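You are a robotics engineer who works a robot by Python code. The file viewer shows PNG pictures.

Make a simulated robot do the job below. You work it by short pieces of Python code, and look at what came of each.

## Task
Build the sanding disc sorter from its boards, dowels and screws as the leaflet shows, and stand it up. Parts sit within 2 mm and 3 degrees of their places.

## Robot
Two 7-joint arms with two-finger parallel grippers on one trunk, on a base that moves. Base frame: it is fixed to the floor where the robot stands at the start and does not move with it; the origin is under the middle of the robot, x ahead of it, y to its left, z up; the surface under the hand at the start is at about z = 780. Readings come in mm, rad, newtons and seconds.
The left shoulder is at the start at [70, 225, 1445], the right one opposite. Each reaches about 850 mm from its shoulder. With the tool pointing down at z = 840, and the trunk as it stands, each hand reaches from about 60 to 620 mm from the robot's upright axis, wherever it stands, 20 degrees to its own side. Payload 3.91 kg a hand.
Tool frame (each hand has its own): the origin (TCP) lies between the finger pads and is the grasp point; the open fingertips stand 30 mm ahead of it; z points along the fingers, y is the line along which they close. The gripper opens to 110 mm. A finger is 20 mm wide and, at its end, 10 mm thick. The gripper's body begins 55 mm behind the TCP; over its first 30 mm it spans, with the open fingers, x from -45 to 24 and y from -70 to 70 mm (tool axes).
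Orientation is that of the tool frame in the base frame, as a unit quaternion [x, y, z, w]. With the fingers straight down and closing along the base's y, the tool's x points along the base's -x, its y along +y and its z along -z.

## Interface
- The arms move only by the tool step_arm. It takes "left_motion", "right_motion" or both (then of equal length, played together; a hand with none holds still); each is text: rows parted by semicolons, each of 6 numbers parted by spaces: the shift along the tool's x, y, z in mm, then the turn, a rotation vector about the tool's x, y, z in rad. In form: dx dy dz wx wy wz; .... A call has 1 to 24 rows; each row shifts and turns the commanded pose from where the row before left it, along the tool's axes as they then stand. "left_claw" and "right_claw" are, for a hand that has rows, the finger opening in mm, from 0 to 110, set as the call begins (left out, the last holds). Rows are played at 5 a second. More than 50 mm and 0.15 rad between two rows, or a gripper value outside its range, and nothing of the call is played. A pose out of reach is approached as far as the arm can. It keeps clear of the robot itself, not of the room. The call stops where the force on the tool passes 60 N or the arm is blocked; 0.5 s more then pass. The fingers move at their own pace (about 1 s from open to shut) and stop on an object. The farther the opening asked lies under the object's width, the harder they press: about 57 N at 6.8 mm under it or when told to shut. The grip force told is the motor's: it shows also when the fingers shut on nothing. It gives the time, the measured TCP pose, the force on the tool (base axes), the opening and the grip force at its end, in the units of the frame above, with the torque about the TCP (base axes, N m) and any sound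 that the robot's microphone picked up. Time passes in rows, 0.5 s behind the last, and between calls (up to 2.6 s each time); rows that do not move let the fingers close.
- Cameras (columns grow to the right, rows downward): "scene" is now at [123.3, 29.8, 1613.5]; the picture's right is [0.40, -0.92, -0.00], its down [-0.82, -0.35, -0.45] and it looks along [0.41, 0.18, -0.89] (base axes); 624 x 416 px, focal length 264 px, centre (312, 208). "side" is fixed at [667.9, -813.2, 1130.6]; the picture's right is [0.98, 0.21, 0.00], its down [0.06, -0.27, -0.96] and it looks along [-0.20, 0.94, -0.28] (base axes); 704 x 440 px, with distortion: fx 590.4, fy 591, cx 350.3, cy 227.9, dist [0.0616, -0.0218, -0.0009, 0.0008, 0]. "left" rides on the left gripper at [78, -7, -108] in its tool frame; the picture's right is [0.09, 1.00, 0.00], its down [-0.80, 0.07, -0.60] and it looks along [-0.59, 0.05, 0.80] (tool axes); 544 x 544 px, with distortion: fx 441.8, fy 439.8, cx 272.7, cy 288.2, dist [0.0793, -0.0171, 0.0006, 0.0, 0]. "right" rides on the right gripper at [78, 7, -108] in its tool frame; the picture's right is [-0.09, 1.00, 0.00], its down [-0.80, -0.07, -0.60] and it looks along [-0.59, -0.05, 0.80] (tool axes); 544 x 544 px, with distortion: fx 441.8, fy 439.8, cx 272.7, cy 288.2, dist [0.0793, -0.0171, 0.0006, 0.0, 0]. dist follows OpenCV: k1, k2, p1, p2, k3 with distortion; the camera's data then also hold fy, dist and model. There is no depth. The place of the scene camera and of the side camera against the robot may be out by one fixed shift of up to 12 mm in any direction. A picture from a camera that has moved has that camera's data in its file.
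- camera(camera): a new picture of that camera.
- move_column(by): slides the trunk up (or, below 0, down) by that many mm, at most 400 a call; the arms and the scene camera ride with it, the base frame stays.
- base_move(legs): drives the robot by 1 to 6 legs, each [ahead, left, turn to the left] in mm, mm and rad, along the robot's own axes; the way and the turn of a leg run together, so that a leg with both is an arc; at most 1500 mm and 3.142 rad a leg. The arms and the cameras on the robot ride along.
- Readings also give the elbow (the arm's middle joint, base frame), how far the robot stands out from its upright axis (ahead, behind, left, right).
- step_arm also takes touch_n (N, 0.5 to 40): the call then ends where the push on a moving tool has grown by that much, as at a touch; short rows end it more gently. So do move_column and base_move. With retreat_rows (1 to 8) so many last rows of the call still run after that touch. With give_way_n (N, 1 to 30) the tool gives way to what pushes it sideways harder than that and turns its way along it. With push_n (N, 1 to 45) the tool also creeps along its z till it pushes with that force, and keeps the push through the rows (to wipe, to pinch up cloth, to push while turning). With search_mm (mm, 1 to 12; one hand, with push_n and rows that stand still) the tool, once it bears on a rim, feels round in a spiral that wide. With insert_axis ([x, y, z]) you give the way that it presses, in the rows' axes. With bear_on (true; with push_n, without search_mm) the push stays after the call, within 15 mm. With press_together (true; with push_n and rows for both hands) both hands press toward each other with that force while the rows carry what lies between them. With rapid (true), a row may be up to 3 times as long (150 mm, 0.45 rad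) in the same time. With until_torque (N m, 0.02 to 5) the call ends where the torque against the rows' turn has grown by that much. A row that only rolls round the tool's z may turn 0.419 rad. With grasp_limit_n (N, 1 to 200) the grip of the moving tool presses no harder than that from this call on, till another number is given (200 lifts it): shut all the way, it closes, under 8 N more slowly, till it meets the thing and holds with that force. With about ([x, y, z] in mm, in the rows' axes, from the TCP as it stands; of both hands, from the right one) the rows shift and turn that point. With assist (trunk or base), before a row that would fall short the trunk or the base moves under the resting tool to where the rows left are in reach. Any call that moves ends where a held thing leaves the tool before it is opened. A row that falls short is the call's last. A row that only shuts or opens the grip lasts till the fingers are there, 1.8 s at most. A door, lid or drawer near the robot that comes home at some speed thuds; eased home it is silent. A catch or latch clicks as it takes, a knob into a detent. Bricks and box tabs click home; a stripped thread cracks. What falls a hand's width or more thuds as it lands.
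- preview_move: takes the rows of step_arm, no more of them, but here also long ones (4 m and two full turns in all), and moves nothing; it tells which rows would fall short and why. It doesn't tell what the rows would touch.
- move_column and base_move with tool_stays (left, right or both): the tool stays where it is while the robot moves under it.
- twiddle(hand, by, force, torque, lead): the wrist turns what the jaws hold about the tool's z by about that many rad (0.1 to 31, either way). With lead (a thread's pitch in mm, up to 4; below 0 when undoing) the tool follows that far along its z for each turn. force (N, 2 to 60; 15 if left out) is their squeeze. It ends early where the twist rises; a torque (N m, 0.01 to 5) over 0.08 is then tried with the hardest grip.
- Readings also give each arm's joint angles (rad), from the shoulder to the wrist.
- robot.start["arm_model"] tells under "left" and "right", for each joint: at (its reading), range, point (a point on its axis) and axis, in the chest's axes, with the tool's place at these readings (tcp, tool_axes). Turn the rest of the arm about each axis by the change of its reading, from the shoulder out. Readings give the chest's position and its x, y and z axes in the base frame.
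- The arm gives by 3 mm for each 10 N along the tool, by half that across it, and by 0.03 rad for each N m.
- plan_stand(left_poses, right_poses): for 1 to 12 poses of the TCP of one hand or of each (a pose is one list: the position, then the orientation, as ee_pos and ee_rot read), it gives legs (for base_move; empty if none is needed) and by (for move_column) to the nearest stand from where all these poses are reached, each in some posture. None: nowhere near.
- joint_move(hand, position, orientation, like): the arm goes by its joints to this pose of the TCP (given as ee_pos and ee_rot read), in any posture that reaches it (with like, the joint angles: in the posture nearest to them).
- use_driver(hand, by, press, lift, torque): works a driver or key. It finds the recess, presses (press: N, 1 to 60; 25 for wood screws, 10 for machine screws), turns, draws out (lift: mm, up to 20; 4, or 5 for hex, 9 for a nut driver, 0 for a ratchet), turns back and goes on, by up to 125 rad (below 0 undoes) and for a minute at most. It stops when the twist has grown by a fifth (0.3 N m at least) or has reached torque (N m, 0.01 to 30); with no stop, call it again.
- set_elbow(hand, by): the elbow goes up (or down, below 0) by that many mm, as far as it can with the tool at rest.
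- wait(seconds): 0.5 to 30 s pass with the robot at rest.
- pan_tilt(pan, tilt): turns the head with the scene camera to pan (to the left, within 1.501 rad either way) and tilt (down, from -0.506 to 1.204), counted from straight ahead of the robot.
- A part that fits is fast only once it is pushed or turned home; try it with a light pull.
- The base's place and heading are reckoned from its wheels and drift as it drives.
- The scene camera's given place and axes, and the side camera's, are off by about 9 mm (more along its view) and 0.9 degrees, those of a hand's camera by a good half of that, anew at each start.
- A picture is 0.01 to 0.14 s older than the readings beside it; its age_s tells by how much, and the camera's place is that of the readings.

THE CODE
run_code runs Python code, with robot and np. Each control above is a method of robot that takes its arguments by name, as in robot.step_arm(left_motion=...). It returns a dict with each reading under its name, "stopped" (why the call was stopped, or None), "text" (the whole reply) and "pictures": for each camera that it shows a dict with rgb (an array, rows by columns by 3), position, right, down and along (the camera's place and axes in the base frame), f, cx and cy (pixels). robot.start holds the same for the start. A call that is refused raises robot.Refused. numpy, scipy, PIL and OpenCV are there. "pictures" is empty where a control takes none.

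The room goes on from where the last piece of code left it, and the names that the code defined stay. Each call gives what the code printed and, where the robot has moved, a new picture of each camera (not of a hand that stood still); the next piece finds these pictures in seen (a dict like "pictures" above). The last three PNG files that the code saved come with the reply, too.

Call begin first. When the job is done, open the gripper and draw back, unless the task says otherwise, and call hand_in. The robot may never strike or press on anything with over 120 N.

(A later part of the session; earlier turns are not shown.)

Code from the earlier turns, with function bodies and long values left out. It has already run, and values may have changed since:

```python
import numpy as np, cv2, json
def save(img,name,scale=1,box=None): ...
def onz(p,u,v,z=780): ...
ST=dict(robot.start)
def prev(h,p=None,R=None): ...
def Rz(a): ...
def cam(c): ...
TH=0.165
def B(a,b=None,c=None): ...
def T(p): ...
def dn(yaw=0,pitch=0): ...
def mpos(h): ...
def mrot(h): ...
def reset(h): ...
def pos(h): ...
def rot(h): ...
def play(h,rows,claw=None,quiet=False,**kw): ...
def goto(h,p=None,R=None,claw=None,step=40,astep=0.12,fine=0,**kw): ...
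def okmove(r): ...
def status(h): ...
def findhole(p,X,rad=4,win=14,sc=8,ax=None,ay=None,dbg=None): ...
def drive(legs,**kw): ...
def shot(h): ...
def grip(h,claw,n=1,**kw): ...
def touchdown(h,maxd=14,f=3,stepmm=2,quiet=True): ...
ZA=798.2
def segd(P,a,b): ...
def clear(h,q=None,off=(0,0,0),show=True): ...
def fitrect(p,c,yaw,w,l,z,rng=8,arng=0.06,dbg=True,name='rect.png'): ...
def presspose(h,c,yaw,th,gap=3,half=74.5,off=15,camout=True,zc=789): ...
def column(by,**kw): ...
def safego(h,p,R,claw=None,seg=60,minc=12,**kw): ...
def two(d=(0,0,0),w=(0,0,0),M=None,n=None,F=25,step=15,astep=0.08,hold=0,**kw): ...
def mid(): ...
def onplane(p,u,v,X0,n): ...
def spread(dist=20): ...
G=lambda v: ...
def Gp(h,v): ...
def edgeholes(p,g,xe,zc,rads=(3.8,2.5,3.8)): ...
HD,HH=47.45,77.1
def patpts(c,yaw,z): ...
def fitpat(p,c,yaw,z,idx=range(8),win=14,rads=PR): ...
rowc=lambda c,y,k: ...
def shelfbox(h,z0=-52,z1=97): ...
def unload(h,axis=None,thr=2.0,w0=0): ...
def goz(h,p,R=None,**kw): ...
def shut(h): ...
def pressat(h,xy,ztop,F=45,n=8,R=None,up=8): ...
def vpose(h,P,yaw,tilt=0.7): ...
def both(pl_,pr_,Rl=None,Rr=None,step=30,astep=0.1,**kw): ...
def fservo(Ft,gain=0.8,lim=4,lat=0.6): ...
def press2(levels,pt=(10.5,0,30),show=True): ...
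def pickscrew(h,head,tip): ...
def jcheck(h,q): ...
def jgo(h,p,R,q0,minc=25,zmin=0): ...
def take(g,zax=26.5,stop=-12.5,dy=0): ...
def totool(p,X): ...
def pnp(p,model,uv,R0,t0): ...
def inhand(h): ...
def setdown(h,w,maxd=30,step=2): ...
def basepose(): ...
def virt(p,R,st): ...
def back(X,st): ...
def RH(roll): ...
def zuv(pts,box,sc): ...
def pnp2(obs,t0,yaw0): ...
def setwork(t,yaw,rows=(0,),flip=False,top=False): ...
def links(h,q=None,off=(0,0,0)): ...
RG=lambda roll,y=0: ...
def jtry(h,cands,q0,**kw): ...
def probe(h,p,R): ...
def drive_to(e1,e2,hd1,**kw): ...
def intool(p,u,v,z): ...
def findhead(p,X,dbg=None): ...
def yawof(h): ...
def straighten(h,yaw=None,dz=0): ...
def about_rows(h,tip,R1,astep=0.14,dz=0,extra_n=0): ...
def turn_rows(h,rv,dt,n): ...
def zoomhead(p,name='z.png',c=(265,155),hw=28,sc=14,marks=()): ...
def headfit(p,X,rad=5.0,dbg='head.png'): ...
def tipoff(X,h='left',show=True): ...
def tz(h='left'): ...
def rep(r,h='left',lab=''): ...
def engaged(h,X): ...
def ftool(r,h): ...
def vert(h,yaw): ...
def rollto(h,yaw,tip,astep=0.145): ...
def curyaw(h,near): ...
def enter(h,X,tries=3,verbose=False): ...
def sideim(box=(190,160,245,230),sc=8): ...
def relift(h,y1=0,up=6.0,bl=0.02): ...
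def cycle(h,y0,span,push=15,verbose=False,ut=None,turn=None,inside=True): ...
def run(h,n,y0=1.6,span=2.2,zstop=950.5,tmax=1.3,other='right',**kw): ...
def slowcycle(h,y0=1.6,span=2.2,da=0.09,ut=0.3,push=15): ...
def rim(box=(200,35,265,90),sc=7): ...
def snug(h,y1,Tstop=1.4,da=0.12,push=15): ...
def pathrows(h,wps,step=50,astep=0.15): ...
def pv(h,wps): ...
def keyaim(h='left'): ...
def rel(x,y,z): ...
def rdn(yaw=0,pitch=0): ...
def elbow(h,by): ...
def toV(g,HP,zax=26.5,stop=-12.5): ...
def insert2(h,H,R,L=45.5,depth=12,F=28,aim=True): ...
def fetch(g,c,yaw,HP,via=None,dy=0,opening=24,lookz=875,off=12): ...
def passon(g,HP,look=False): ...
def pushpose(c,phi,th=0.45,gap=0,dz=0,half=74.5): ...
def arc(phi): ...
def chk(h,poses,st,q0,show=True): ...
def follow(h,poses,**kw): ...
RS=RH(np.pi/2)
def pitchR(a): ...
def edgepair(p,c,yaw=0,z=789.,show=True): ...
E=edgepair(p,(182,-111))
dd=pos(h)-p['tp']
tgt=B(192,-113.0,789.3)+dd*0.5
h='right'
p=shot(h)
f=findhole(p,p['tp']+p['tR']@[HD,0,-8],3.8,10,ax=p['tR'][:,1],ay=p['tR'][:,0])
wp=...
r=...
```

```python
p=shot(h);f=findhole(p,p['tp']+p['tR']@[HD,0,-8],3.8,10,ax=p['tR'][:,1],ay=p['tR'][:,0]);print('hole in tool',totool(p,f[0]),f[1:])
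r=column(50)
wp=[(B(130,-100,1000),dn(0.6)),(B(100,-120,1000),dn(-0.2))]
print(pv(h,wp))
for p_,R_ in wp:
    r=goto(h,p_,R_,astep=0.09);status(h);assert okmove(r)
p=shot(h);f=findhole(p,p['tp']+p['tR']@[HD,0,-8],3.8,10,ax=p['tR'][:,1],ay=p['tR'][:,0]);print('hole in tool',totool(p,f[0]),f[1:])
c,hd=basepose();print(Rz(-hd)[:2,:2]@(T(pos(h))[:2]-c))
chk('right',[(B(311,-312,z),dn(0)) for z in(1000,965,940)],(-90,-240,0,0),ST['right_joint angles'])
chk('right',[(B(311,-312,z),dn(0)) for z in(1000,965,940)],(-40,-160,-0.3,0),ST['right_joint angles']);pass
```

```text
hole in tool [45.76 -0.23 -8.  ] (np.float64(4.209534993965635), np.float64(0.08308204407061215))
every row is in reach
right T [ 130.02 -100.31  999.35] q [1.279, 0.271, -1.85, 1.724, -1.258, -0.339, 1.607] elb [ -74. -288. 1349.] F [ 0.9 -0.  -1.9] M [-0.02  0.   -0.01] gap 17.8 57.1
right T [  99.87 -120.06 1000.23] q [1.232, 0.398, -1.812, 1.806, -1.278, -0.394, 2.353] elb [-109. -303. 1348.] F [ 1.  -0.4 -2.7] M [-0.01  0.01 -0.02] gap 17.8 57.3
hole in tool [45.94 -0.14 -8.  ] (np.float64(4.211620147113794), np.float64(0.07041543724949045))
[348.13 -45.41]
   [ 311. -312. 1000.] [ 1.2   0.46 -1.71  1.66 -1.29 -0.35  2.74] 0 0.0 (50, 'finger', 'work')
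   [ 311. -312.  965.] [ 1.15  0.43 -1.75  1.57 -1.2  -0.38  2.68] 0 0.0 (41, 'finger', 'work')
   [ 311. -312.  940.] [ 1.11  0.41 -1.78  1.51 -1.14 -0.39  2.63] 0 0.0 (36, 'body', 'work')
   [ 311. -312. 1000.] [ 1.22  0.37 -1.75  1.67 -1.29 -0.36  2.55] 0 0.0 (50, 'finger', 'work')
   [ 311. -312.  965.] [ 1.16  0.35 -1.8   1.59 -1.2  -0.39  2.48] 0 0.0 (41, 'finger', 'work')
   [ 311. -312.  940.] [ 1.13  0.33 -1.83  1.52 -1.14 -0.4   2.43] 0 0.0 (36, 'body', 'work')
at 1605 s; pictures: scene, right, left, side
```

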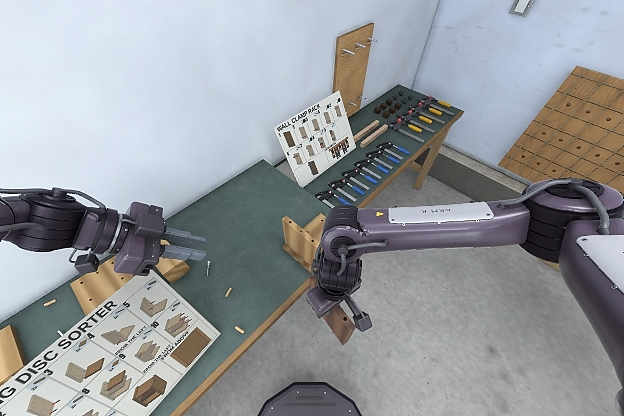

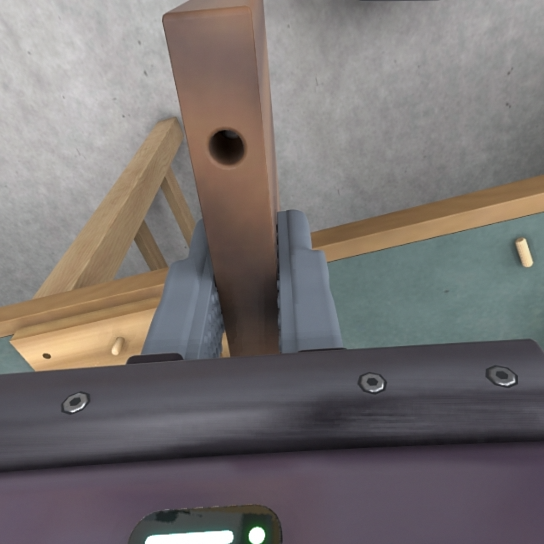

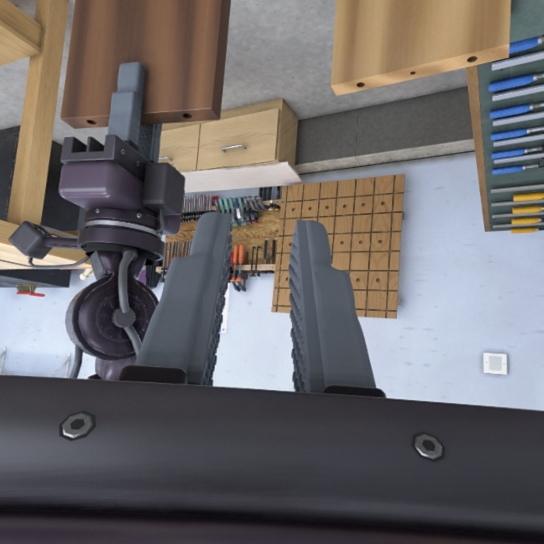

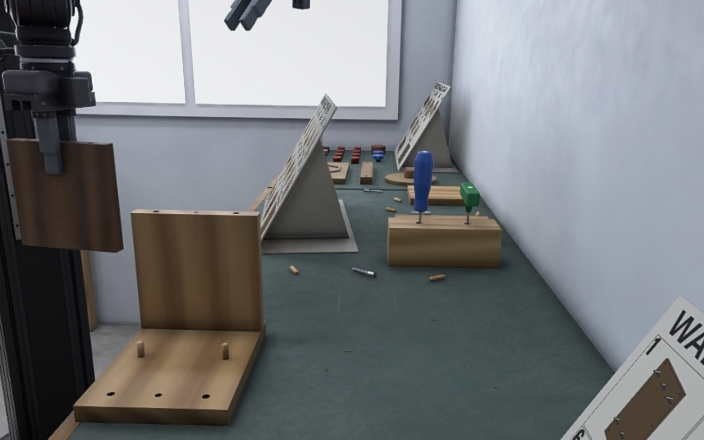

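```python
wp=[(B(200,-110,1000),dn(-0.3)),(B(320,-100,985),dn(-0.3)),(B(320,-100,921),dn(-0.3))]
print(pv(h,wp))
for p_,R_ in wp[:2]:
    r=goto(h,p_,R_,astep=0.09,step=25);status(h);assert okmove(r)
r=goto(h,B(320,-100,935),dn(-0.3),step=15,fine=1);status(h)
r=touchdown(h,20,3,1.5);status(h)
```

```text
right hand would fall short: row 2, 3 (row 2: the arm would meet the robot's body; short by 10.0 mm and 0.0 rad; the last pose is in reach with the trunk moved by -100.0 mm; with assist the robot looks for a place from which the rows are in reach)
right T [ 200.06 -109.87 1000.15] q [1.286, 0.106, -1.815, 1.429, -1.257, -0.25, 2.381] elb [ -31. -256. 1354.] F [-0.1  0.3 -3.1] M [ 0.01 -0.04 -0.04] gap 17.8 57.4
  >> right ["right hand out of reach, approached as far as the arm can: row 5 (row 5: the arm would meet the robot's body; short by 9.0 mm and 0.0 rad)"]
right T [ 311.39 -100.71  985.6 ] q [1.248, -0.339, -1.857, 0.66, -1.223, -0.054, 2.094] elb [  45. -145. 1352.] F [-0.2  0.8 -2.4] M [-0.01 -0.01 -0.02] gap 17.8 56.9
Traceback (most recent call last):
  File "code156", line 4, in <module>
    r=goto(h,p_,R_,astep=0.09,step=25);status(h);assert okmove(r)
                                                        ~~~~~~^^^
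AssertionError
at 1608 s; pictures: scene, right, side
```

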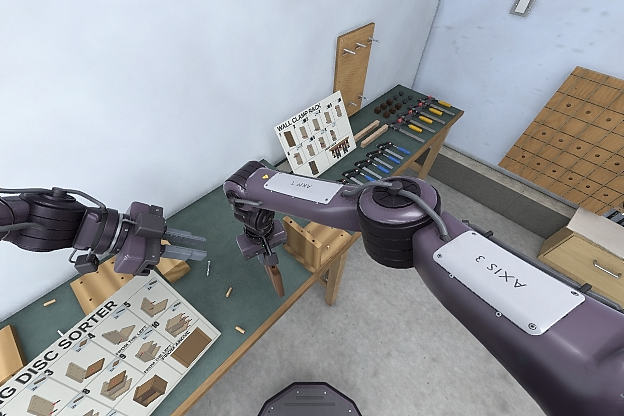

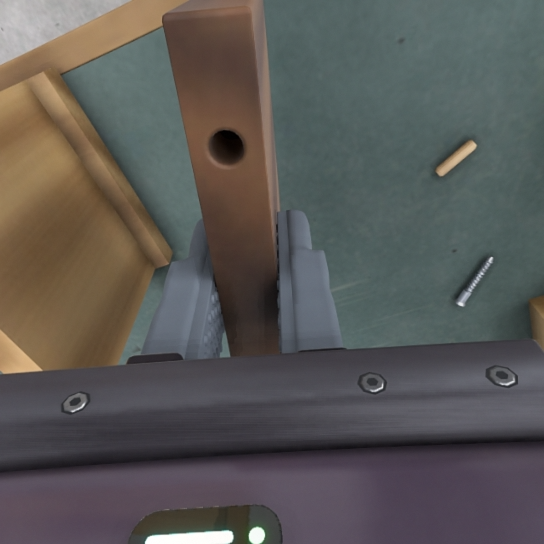

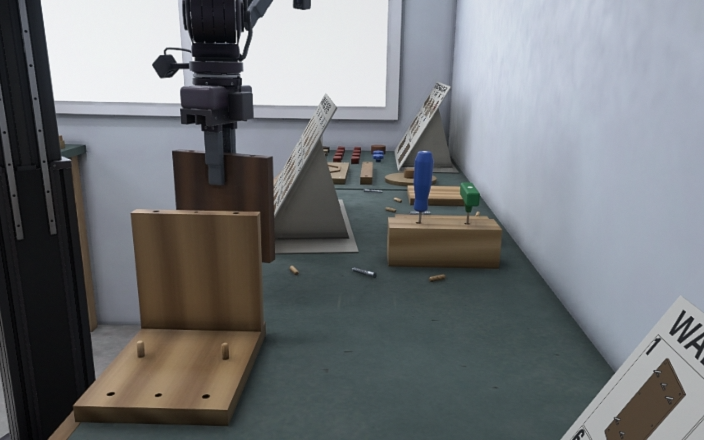

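```python
r=drive_to(-60,-60,-0.3,tool_stays='right');status('right');status('left')
r=goto(h,B(320,-105,960),dn(0),astep=0.09,step=20);status(h);assert okmove(r)
r=goto(h,B(320,-105,935),dn(0),step=15,fine=1);status(h)
r=touchdown(h,20,3,1.5);status(h)
```

```text
base [-100.22  125.67] hd -0.807 ['cut short: leg 1']
right T [310.4  -99.33 985.4 ] q [1.227, -0.344, -1.829, 0.77, -1.243, -0.129, 2.196] elb [  52. -188. 1345.] F [ 0.5  0.6 -2.4] M [ 0.03 -0.01 -0.03] gap 17.8 57.2
left T [ 334.6     0.95 1190.8 ] q [1.236, 1.63, -1.47, 2.213, -0.75, 0.391, 0.937] elb [ 329.  434. 1445.] F [ 0.2 -0.4  0.1] M [0.01 0.04 0.04] gap 20.1 0.1
  >> right ["right hand out of reach, approached as far as the arm can: row 2 (row 2: the arm would meet the robot's body; short by 7.0 mm and 0.07 rad)"]
right T [ 312.8  -101.96  980.  ] q [1.222, -0.36, -1.855, 0.735, -1.225, -0.108, 2.114] elb [  51. -180. 1345.] F [ 0.1 -0.1 -1.6] M [-0.01 -0.03  0.01] gap 17.8 56.9
Traceback (most recent call last):
  File "code157", line 2, in <module>
    r=goto(h,B(320,-105,960),dn(0),astep=0.09,step=20);status(h);assert okmove(r)
                                                                        ~~~~~~^^^
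AssertionError
at 1611 s; pictures: scene, right, left, side
```

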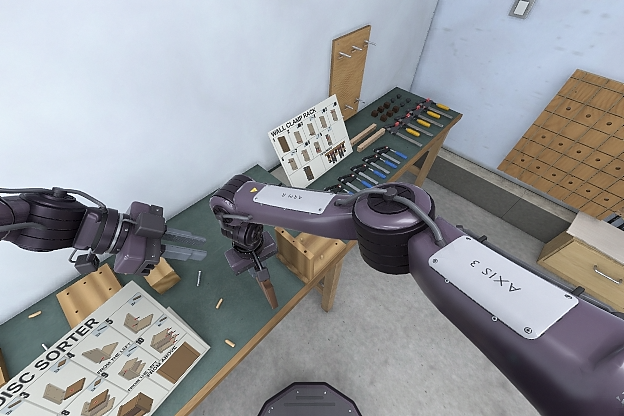

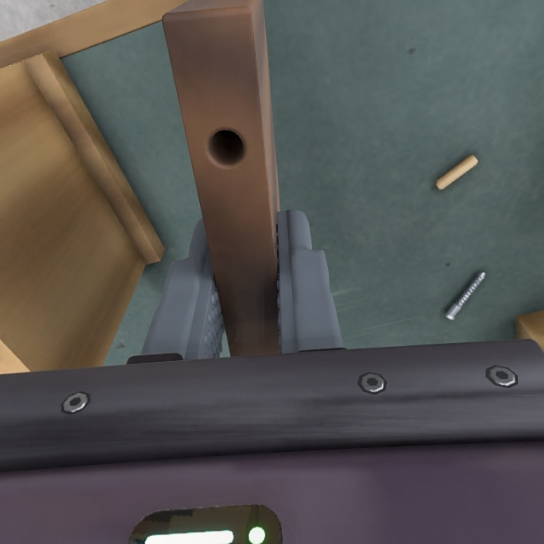

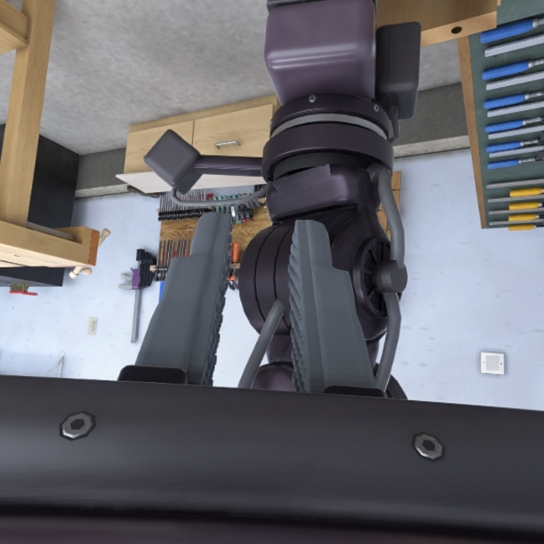

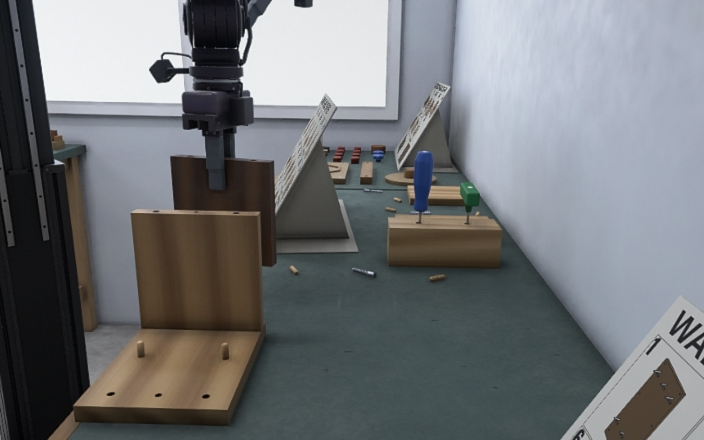

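```python
r=drive([[0,0,0.507]],tool_stays='right');status('right')
r=drive_to(-60,-60,-0.3,tool_stays='right');status('right');status('left')
r=goto(h,B(320,-105,960),dn(0),astep=0.09,step=20);status(h);assert okmove(r)
r=goto(h,B(320,-105,935),dn(0),step=15,fine=1);status(h)
r=touchdown(h,20,3,1.5);status(h)
```

```text
base [-97.54 125.32] hd -0.304 []
right T [ 311.5  -101.85  980.7 ] q [1.225, 0.435, -1.737, 1.45, -1.223, -0.272, 2.489] elb [ 118. -293. 1343.] F [ 0.6  0.2 -2.6] M [ 0.04  0.04 -0.01] gap 17.8 57.1
base [-62.89 -58.67] hd -0.298 []
right T [311.04 -99.14 981.  ] q [1.129, 0.009, -1.723, 1.372, -1.328, -0.401, 2.84] elb [ 200. -356. 1313.] F [ 0.6 -0.6 -1.9] M [ 0.02 -0.    0.01] gap 17.8 57.0
left T [ 378.77   42.77 1190.8 ] q [1.236, 1.628, -1.47, 2.21, -0.752, 0.391, 0.937] elb [ 165.  422. 1444.] F [-0.2  0.2  1. ] M [0.01 0.01 0.01] gap 20.1 0.0
right T [ 319.98 -104.53  959.7 ] q [1.131, 0.0, -1.782, 1.311, -1.246, -0.374, 2.562] elb [ 201. -356. 1312.] F [-1.2  0.3 -3. ] M [ 0.02 -0.   -0.01] gap 17.8 57.3
right T [ 320.06 -104.93  934.97] q [1.091, -0.019, -1.808, 1.236, -1.19, -0.38, 2.508] elb [ 196. -347. 1301.] F [ 0.1 -0.  -1.8] M [-0.03  0.02 -0.01] gap 17.8 57.2
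right T [ 321.33 -103.69  925.1 ] q [1.073, -0.024, -1.82, 1.208, -1.166, -0.384, 2.485] elb [ 195. -343. 1299.] F [-1.1  0.8 -1.8] M [-0.02 -0.01 -0.03] gap 17.8 57.3
at 1625 s; pictures: scene, right, left, side
```

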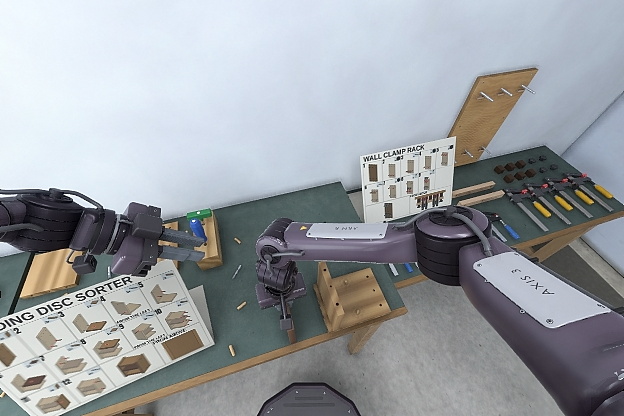

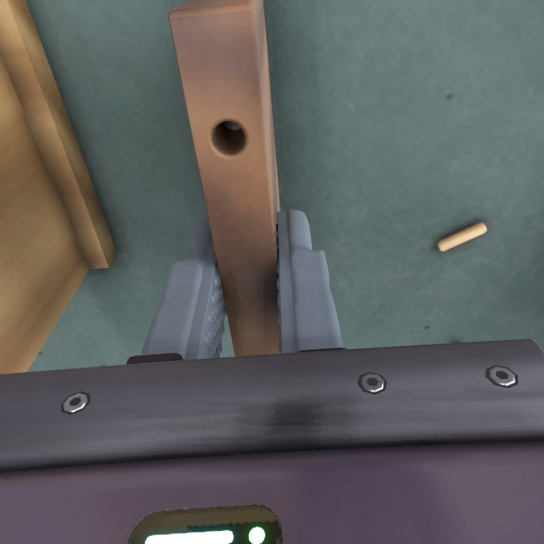

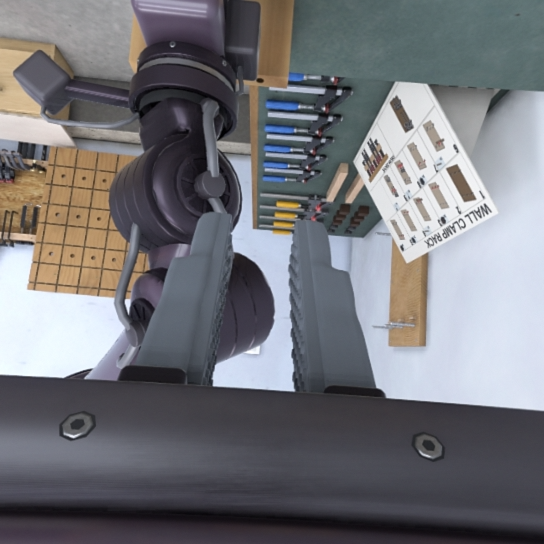

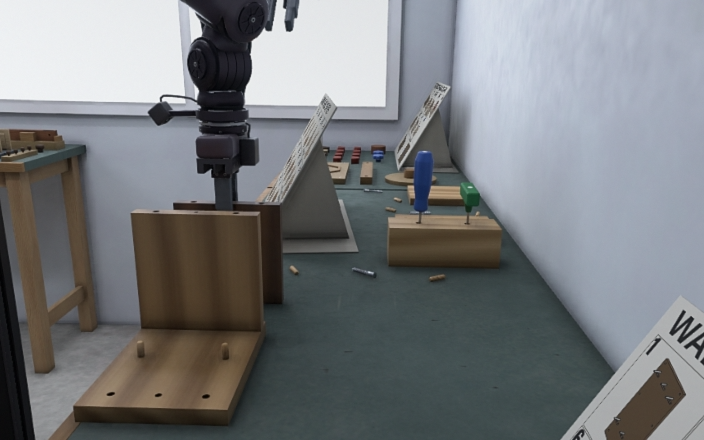

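```python
r=play(h,[[0,0,2,0,0,0]]);r=grip(h,28,4);status(h)
r=goto(h,pos(h)+[0,0,45],None,claw=60,step=15)
r=goto(h,pos(h)+[0,0,25],None,step=15)
def toppair(p,c,yaw,z=929.,rad=3.9):
    out=[]
    for k in(-HD,HD):
        X=B(c[0]+k*np.cos(yaw),c[1]+k*np.sin(yaw),z);f=findhole(p,X,rad,14);out.append(None if f is None else T(f[0])[:2])
    if any(o is None for o in out): print(out);return None
    a,b=out;print('top holes',a,b,'%.1f'%np.linalg.norm(b-a));return (a+b)/2,np.arctan2(*(b-a)[::-1])
p=shot(h);TP=toppair(p,(321,-104),0);print(TP,T(pos(h)-p['tp']))
```

```text
right T [ 321.44 -103.64  924.57] q [1.075, -0.028, -1.817, 1.203, -1.169, -0.382, 2.484] elb [ 196. -344. 1299.] F [ 0.6 -0.1  0. ] M [-0.01 -0.01  0.03] gap 27.6 0.2
top holes [ 274.15 -105.81] [ 369.24 -106.06] 95.1
(array([ 321.7 , -105.93]), np.float64(-0.002583358305964953)) [0.46 0.84 0.31]
at 1629 s; pictures: scene, right, side
```

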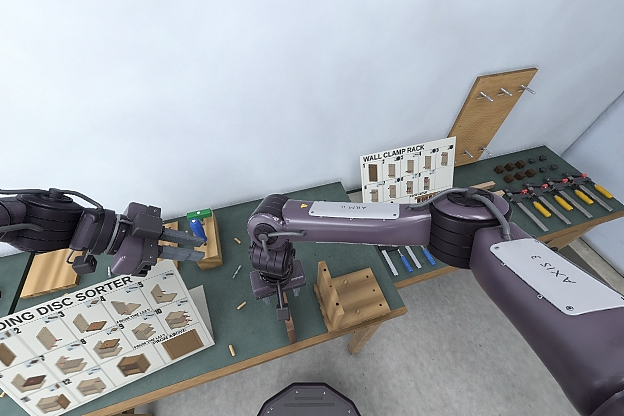

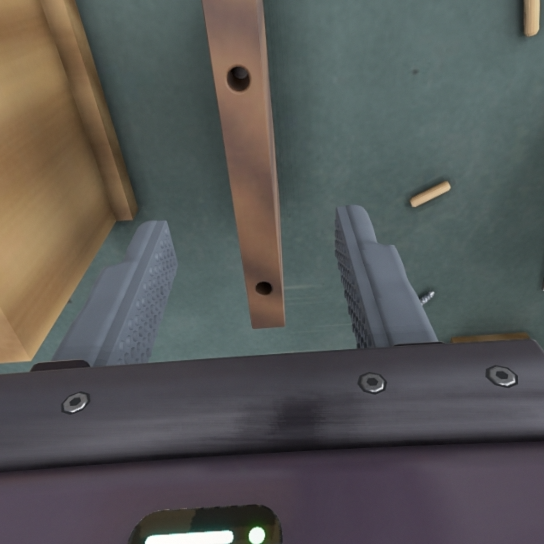

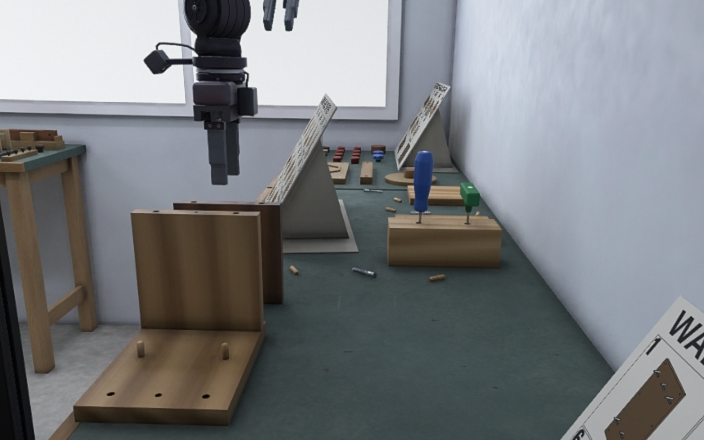

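```python
dd=T(pos(h)-p['tp'])*0.6
r=goto(h,B(TP[0][0]+dd[0],TP[0][1]+dd[1],960),dn(TP[1]),claw=34,step=15)
r=goto(h,B(TP[0][0]+dd[0],TP[0][1]+dd[1],900),dn(TP[1]),step=12,fine=1,touch_n=4);status(h)
r=grip(h,0,3);status(h)
def inhand(h,zt=-29):
    p=shot(h);f=findhole(p,p['tp']+p['tR']@[HD,0,zt],3.9,10,ax=p['tR'][:,1],ay=p['tR'][:,0]);x=totool(p,f[0]);print('hole in tool',x,f[1:]);return x
x0=inhand(h)
r=goto(h,pos(h)+[0,0,30],None,step=10);x1=inhand(h);status(h)
print(pv(h,[(B(320,-106,1000),dn(0)),(B(320,-115,1095),dn(0)),(B(315,-220,1095),dn(0)),(B(311,-312,1095),dn(0)),(B(311,-312,950),dn(0)),(B(311,-312,918),dn(0))]))
```

```text
right T [ 321.79 -105.75  899.6 ] q [1.025, -0.051, -1.841, 1.114, -1.108, -0.394, 2.417] elb [ 189. -334. 1284.] F [-0.7  0.2  0.7] M [-0.   -0.01  0.  ] gap 33.6 0.1
right T [ 321.67 -106.    899.42] q [1.025, -0.047, -1.84, 1.119, -1.107, -0.393, 2.416] elb [ 190. -337. 1284.] F [ 0.7 -0.3  0.1] M [-0.    0.15 -0.01] gap 17.9 56.4
hole in tool [ 47.35   0.23 -29.  ] (np.float64(4.096760157575401), np.float64(0.029409091606052075))
hole in tool [ 47.36   0.24 -29.  ] (np.float64(4.08866956260422), np.float64(0.026034855106732497))
right T [ 321.56 -106.22  929.62] q [1.08, -0.019, -1.812, 1.222, -1.176, -0.389, 2.492] elb [ 194. -349. 1299.] F [ 0.3  0.4 -2.9] M [ 0.02 -0.03 -0.05] gap 17.9 57.4
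every row is in reach
at 1635 s; pictures: scene, right, side
```

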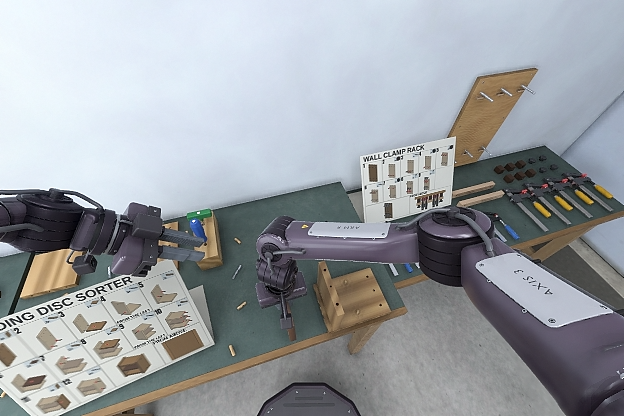

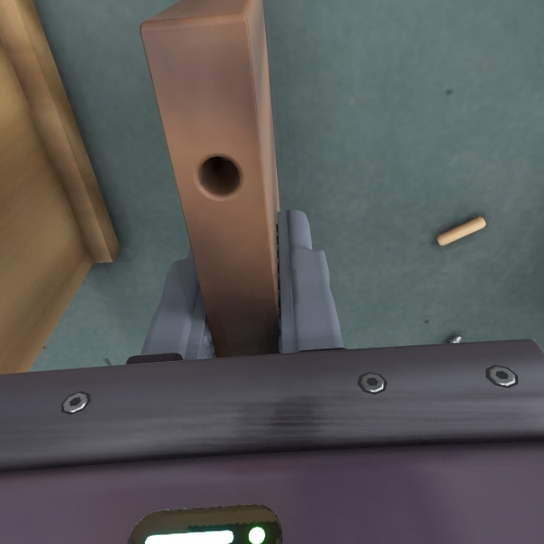

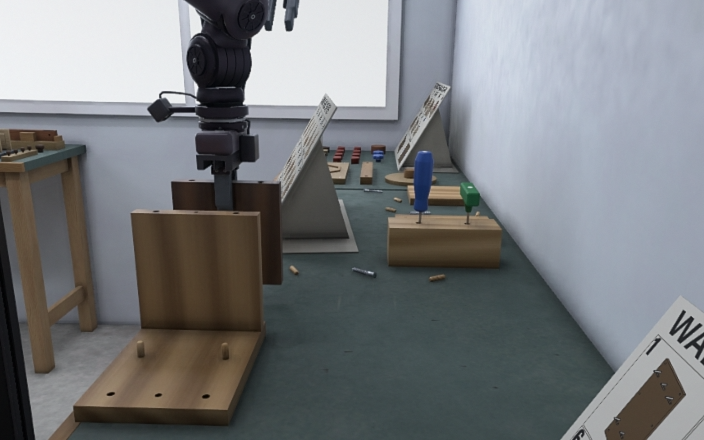

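```python
ZB=119.5
for p_ in [B(320,-106,1000),B(320,-115,1097)]:
    r=goz(h,p_,dn(0),step=25)
status(h)
for p_ in [B(315,-220,1097),B(311,-312,1097)]:
    r=goz(h,p_,dn(0),step=25)
r=goz(h,B(311,-312,816+ZB+28),dn(0),step=25);status(h);inhand(h)
p=shot(h);W=fitpat(p,(311,-312),0,ZA,idx=[5,6,7]);print(T(pos(h)-p['tp']))
```

```text
right T [ 319.8  -114.9  1097.32] q [1.543, 0.049, -1.817, 1.649, -1.325, -0.052, 2.868] elb [ 226. -378. 1433.] F [ 0.4  0.3 -2.8] M [-0.   -0.01  0.02] gap 17.9 57.2
right T [ 311.01 -312.21  963.5 ] q [1.395, 0.506, -2.059, 1.613, -0.998, -0.18, 2.361] elb [ 155. -496. 1381.] F [ 0.6 -0.2 -2.3] M [ 0.02  0.01 -0.01] gap 17.9 56.5
hole in tool [ 47.34   0.2  -29.  ] (np.float64(4.047508495517093), np.float64(0.04020656075444828))
pattern n=3 [ 314.46 -310.07] yaw -0.0060 res 0.02 scale 1.0002
[-0.1   0.32 -0.42]
at 1644 s; pictures: scene, right, side
```

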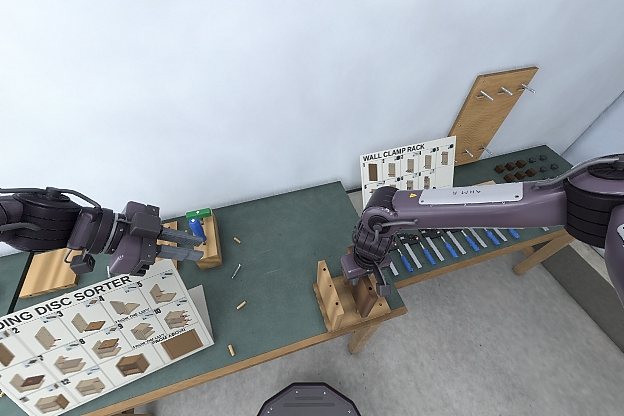

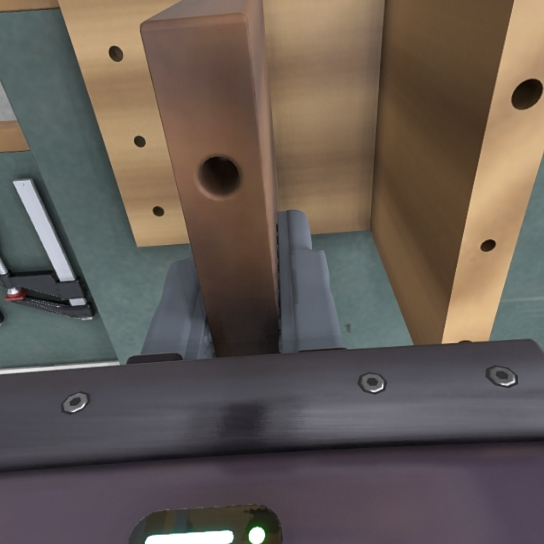

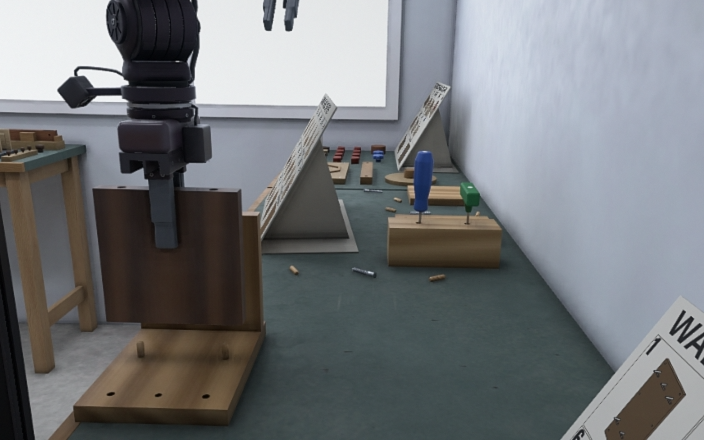

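```python
BT=np.array([-0.1,0.2,ZB])
def centre(h,W,z,idx,k=0,BT=None,n=2):
    for i in range(n):
        p=shot(h);W=fitpat(p,W[0],W[1],ZA,idx=idx);c=rowc(W[0],W[1],k)
        bt=p['tp']+p['tR']@BT;d=B(c[0],c[1],z)-bt;x=p['tR'][:,0];yw=np.arctan2(-x[1],-x[0])-TH
        print('  off',T(d).round(2),'yaw %.4f'%(W[1]-yw),'lean',T(p['tR'][:,2])[:2].round(3))
        R1=Rz(W[1]-yw)@rot(h) if abs(W[1]-yw)>0.004 else rot(h)
        if np.linalg.norm(d[:2])<0.4 and abs(d[2])<2: break
        r=goto(h,pos(h)+d,R1,step=10)
    return W
W=centre(h,W,819.5,[5,6,7],BT=BT,n=3)
r=touchdown(h,10,3,1.0);print('bottom at touch %.1f'%(mpos(h)[2]-ZB));status(h)
r=play(h,[[0]*6]*6,push_n=15);print('15 N: bottom %.1f'%(mpos(h)[2]-ZB));status(h);inhand(h)
```

```text
pattern n=3 [ 314.45 -310.07] yaw -0.0059 res 0.02 scale 1.0002
  off [  3.14   2.15 -24.92] yaw -0.0045 lean [0. 0.]
pattern n=3 [ 314.47 -309.95] yaw -0.0056 res 0.18 scale 1.0036
  off [ 0.09 -0.65  0.32] yaw -0.0049 lean [-0.  0.]
pattern n=3 [ 314.24 -310.42] yaw -0.0104 res 0.01 scale 1.0001
  off [-0.12  0.29  0.19] yaw 0.0007 lean [-0.  0.]
bottom at touch 812.9
right T [ 314.54 -310.68  932.4 ] q [1.325, 0.456, -2.082, 1.504, -0.934, -0.183, 2.321] elb [ 160. -482. 1367.] F [ 0.6  1.3 -2.3] M [0.07 0.11 0.06] gap 17.9 57.5
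15 N: bottom 810.8
right T [ 315.49 -309.83  930.3 ] q [1.316, 0.45, -2.08, 1.487, -0.932, -0.18, 2.311] elb [ 156. -483. 1366.] F [-2.5  1.2 11.1] M [0.04 0.   0.07] gap 17.9 57.2
hole in tool [ 47.34   0.21 -29.  ] (np.float64(4.0394142249147444), np.float64(0.038769209117768696))
at 1650 s; pictures: scene, right, side
```

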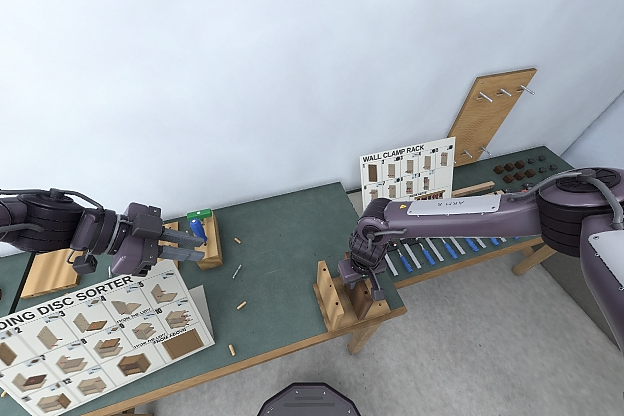

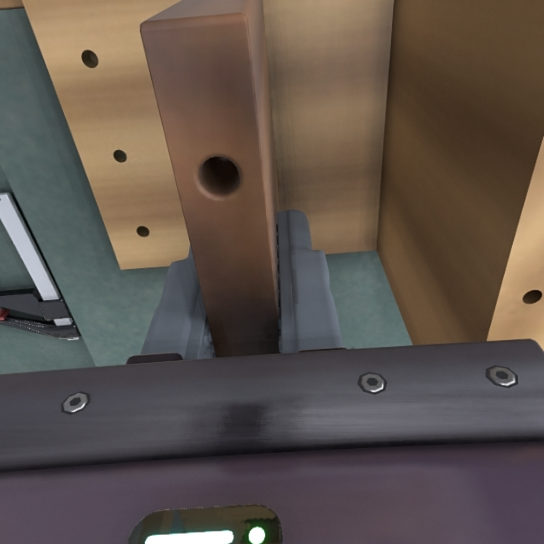

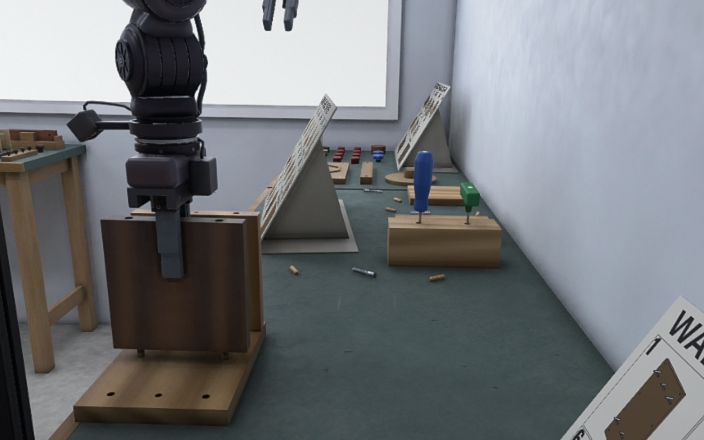

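```python
r=play(h,[[0]*6]*8,push_n=38);print('38 N: bottom %.1f'%(mpos(h)[2]-ZB));status(h);x=inhand(h)
unload(h,w0=0);status(h)
r=grip(h,40,4);status(h)
r=goz(h,pos(h)+[0,0,85],step=15)
p=shot(h)
f=[findhole(p,B(W[0][0]+k*HD,W[0][1],955),3.9,12) for k in(-1,1)];print([T(x[0]) for x in f]);d_=np.linalg.norm(f[0][0]-f[1][0]);o=p['position']
print('top by spacing',o[2]+(955-o[2])*2*HD/d_)
```

```text
38 N: bottom 807.0
right T [ 315.46 -310.63  926.5 ] q [1.302, 0.44, -2.079, 1.459, -0.927, -0.176, 2.299] elb [ 159. -480. 1363.] F [-7.3 -0.4 33.5] M [-0.06  0.15  0.15] gap 17.9 57.1
hole in tool [ 47.34   0.2  -29.  ] (np.float64(4.044603439025011), np.float64(0.04099230259206185))
right T [ 315.28 -311.11  926.4 ] q [1.3, 0.45, -2.072, 1.48, -0.93, -0.192, 2.306] elb [ 156. -480. 1363.] F [-3.6 -0.   2.5] M [ 0.06 -0.31 -0.07] gap 17.9 56.5
right T [ 314.86 -311.19  926.35] q [1.302, 0.452, -2.072, 1.482, -0.932, -0.192, 2.307] elb [ 157. -484. 1362.] F [ 0.1  0.1 -0.3] M [ 0.01  0.01 -0.02] gap 39.8 0.1
[array([ 267.07, -310.59,  955.  ]), array([ 362.5 , -311.27,  955.  ])]
top by spacing 955.936421093923
at 1659 s; pictures: scene, right, side
```

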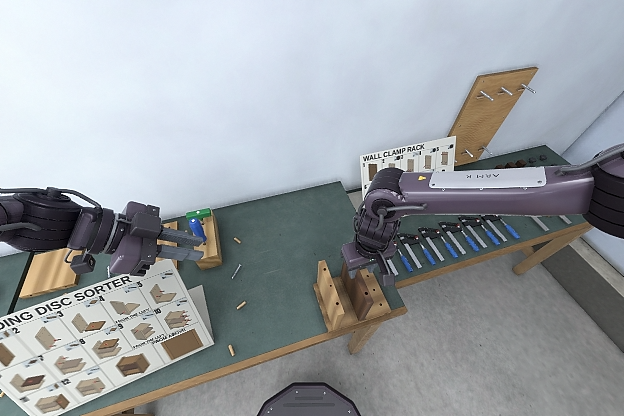

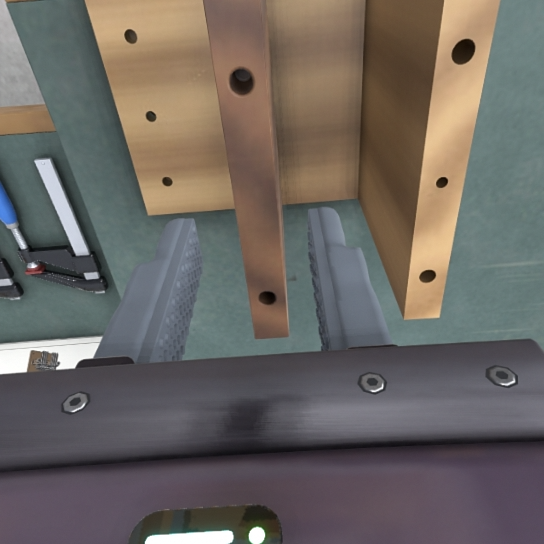

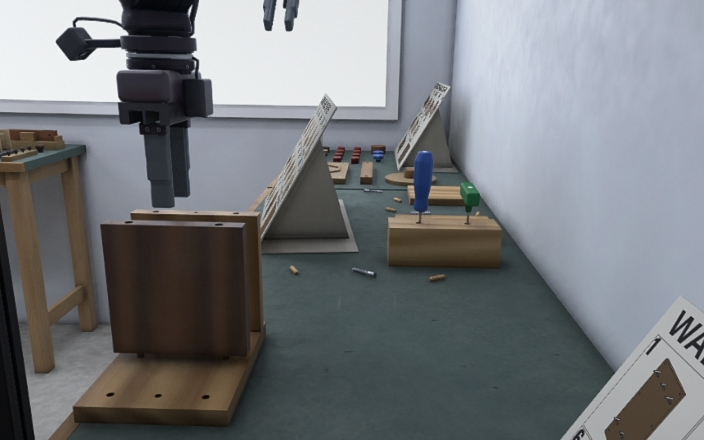

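```python
setwork(np.array([314.6,-233.5,780]),-0.008,rows=(0,1))
r=goto('right',pos('right')+B(0,-20,50),dn(0.5),claw=0)
r=drive([[0,0,0.298]]);r=drive_to(-90,-295,0);status('left');status('right')
P=B(314.6,-311,956+45)
pr,Rr=vpose('right',P,-0.008);pl,Rl=vpose('left',P,-0.008)
print(prev('right',pr+B(0,-30,10),Rr),prev('left',pl+B(0,30,10),Rl))
assert safego('right',pr+B(0,-30,10),Rr);status('right')
assert safego('left',pl+B(0,60,30),Rl,claw=100);status('left')
p=shot('right');f=[findhole(p,B(W[0][0]+k*HD,W[0][1],956),3.9,14) for k in(-1,1)];print([None if x is None else T(x[0]) for x in f])
W2=fitpat(p,W[0],W[1],ZA,idx=[5,6,7])
```

```text
base [-59.72 -57.88] hd -0.006 []
base [ -88.25 -295.62] hd -0.005 []
left T [ 298.59  -71.62 1191.  ] q [1.239, 1.632, -1.464, 2.211, -0.757, 0.398, 0.939] elb [ -15.  229. 1443.] F [-0.  -0.7 -0.5] M [ 0.01 -0.06 -0.01] gap 20.1 0.0
right T [ 349.09 -447.21 1059.9 ] q [1.634, 0.611, -2.046, 1.803, -1.133, -0.051, 1.937] elb [ 236. -680. 1450.] F [ 0.6 -0.1 -0.4] M [ 0.01 -0.03  0.  ] gap 0.0 44.3
every row is in reach every row is in reach
right T [ 314.51 -352.61 1040.91] q [1.433, 0.833, -2.086, 1.881, -0.422, 0.136, 0.955] elb [ 188. -729. 1399.] F [0.7 0.5 0.5] M [-0.   -0.01  0.  ] gap 0.0 43.6
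left T [ 315.19 -239.9  1060.68] q [1.11, 0.92, -1.602, 1.906, -0.728, 0.065, 0.836] elb [ 156.  153. 1351.] F [ 0.4 -0.3  1. ] M [ 0.03 -0.05  0.02] gap 99.7 0.1
[array([ 267.43, -306.98,  956.  ]), array([ 362.44, -307.96,  956.  ])]
holes 0
at 1672 s; pictures: scene, right, left, side
```

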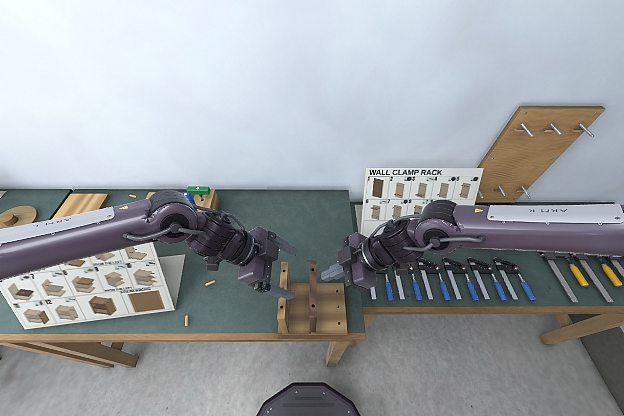

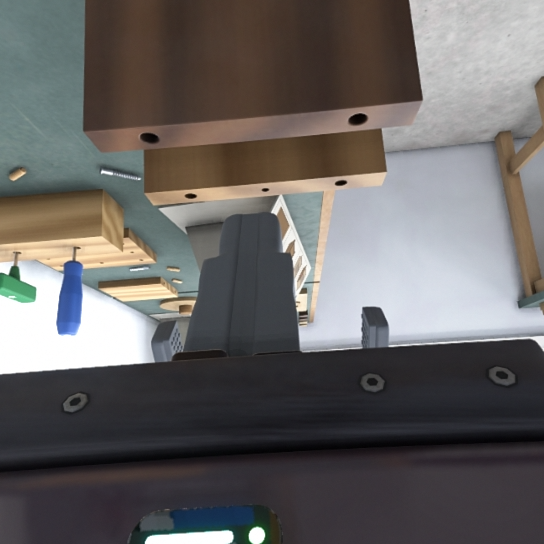

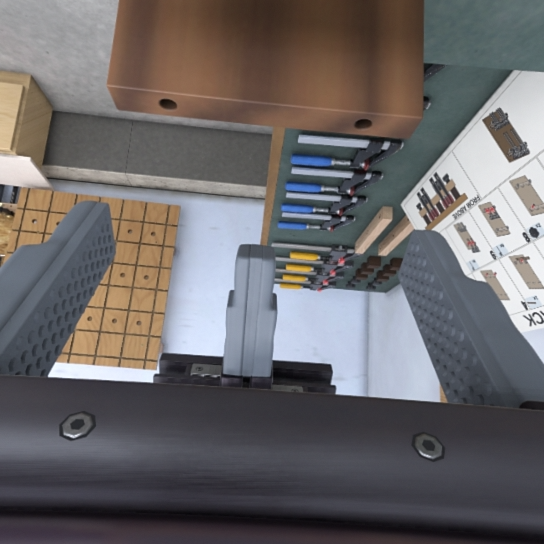

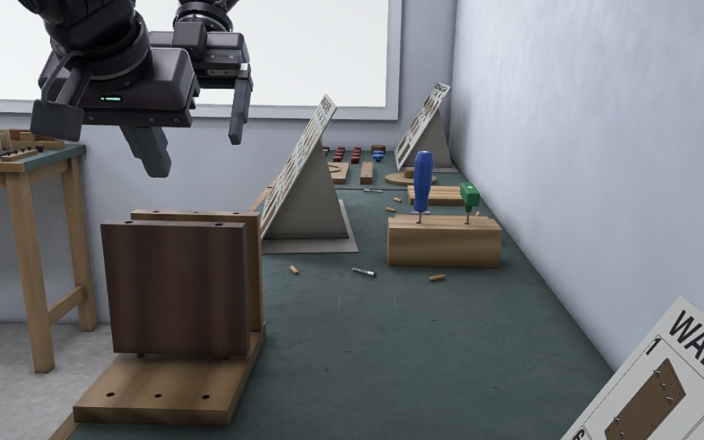

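```python
def vedge(c,yaw,z):
    ps={h:shot(h) for h in('left','right')};H=[]
    for k in(-1,1):
        X=B(c[0]+k*HD*np.cos(yaw),c[1]+k*HD*np.sin(yaw),z);A=np.zeros((3,3));b=np.zeros(3)
        for h,p in ps.items():
            f=findhole(p,X,3.9,15);assert f is not None,(h,k)
            u=f[0]-p['position'];u/=np.linalg.norm(u);M=np.eye(3)-np.outer(u,u);A+=M;b+=M@p['position']
        H.append(T(np.linalg.solve(A,b)))
    print('edge holes',H[0],H[1]);return (H[0]+H[1])/2,np.arctan2(*(H[1]-H[0])[1::-1])
def vpress(C,yaw,levels=(8,16,24,30,35,39,42,44,44,44,44)):
    for dz in(30,8):
        pr,Rr=vpose('right',B(*C)+[0,0,dz],yaw);pl,Rl=vpose('left',B(*C)+[0,0,dz],yaw)
        r=both(pl,pr,Rl,Rr,step=15);assert okmove(r)
    r=both(pl,pr,Rl,Rr)
    for h in('left','right'):
        r=touchdown(h,14,3,1.5);print(h,'touch',T(Gp(h,(10.5,0,30))))
    press2(levels)
def vrelease():
    press2((25,12,3),show=False)
    for h in('left','right'): reset(h)
    print('after',[T(Gp(h,(10.5,0,30))) for h in('left','right')])
    r=both(pos('left')+[0,0,25],pos('right')+[0,0,25],step=6)
    r=both(pos('left')+B(0,40,30),pos('right')+B(0,-30,30),step=20)
C,yw=vedge((315,-308),-0.01,956)
vpress(C,yw)
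```

```text
edge holes [ 267.23 -307.23  956.25] [ 362.11 -308.04  955.94]
left touch [ 314.66 -308.21  955.69]
right touch [ 313.93 -309.58  954.53]
8 l z 955.5 F [0. 0. 2.] r z 954.3 F [-1. -0.  4.]
16 l z 955.4 F [-0.  2.  8.] r z 954.2 F [-0. -2.  8.]
24 l z 955.3 F [-1.  5. 14.] r z 955.2 F [-1. -5. 16.]
30 l z 954.6 F [-2.  7. 19.] r z 954.8 F [-1. -7. 18.]
35 l z 952.6 F [-2.  8. 20.] r z 952.7 F [-2. -8. 23.]
39 l z 952.4 F [-3.  8. 25.] r z 951.2 F [-1. -8. 26.]
42 l z 951.1 F [-2.  9. 29.] r z 950.3 F [ -2. -11.  28.]
44 l z 950.0 F [-2. 11. 31.] r z 949.4 F [ -2. -10.  30.]
44 l z 949.0 F [-1. 10. 33.] r z 948.3 F [ -3. -10.  33.]
44 l z 947.7 F [-2. 11. 35.] r z 948.7 F [ -2. -11.  35.]
44 l z 947.4 F [-1.  9. 35.] r z 948.4 F [-4. -9. 36.]
at 1686 s; pictures: scene, right, left, side
```

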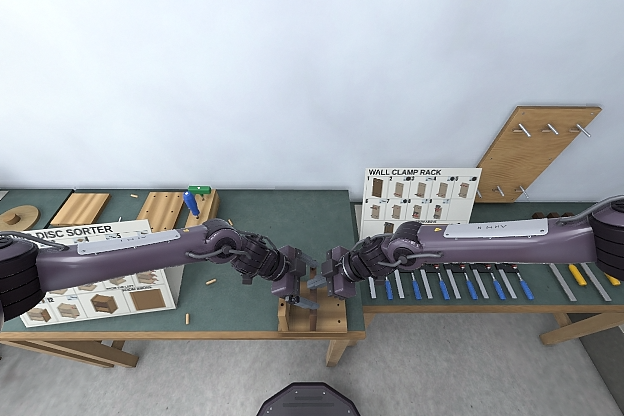

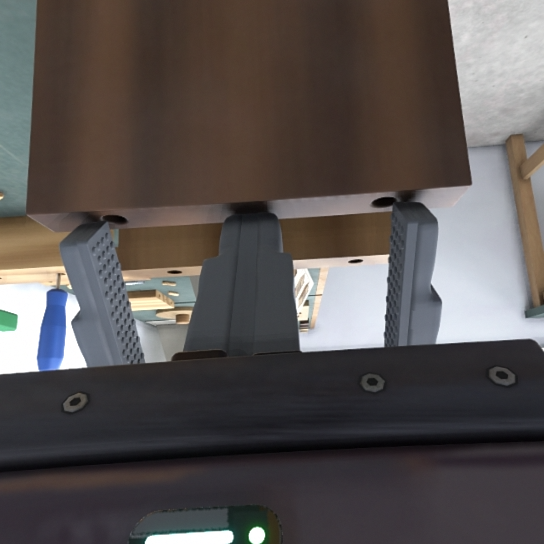

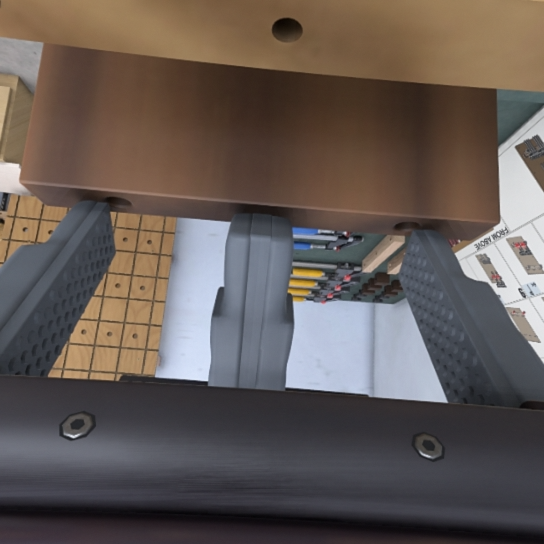

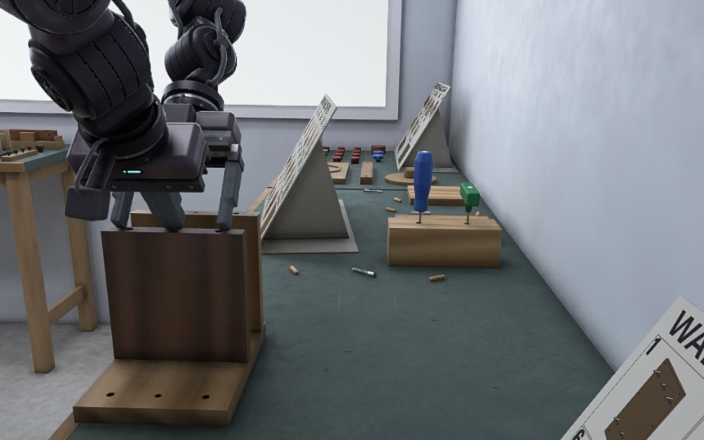

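```python
press2((45,45,45,45,45,45))
vrelease()
C,yw=vedge(C[:2],yw,947)
s2=cam('side');save(s2['rgb'],'d.png',5,box=(70,300,280,430))
```

```text
45 l z 947.8 F [-2.  8. 39.] r z 946.5 F [ -3. -10.  37.]
45 l z 947.8 F [-1.  8. 39.] r z 946.6 F [-2. -8. 37.]
45 l z 947.8 F [-1.  8. 39.] r z 946.5 F [ -2. -10.  43.]
45 l z 947.8 F [-2.  7. 40.] r z 946.6 F [-1. -7. 42.]
45 l z 947.7 F [-2.  6. 42.] r z 946.6 F [-1. -6. 40.]
45 l z 947.8 F [-0.  6. 43.] r z 946.5 F [-1. -6. 43.]
after [array([ 315.04, -308.4 ,  947.92]), array([ 313.34, -308.37,  946.25])]
edge holes [ 267.94 -308.56  947.74] [ 362.72 -309.62  947.55]
at 1694 s; pictures: scene, right, left, side, d.png
```

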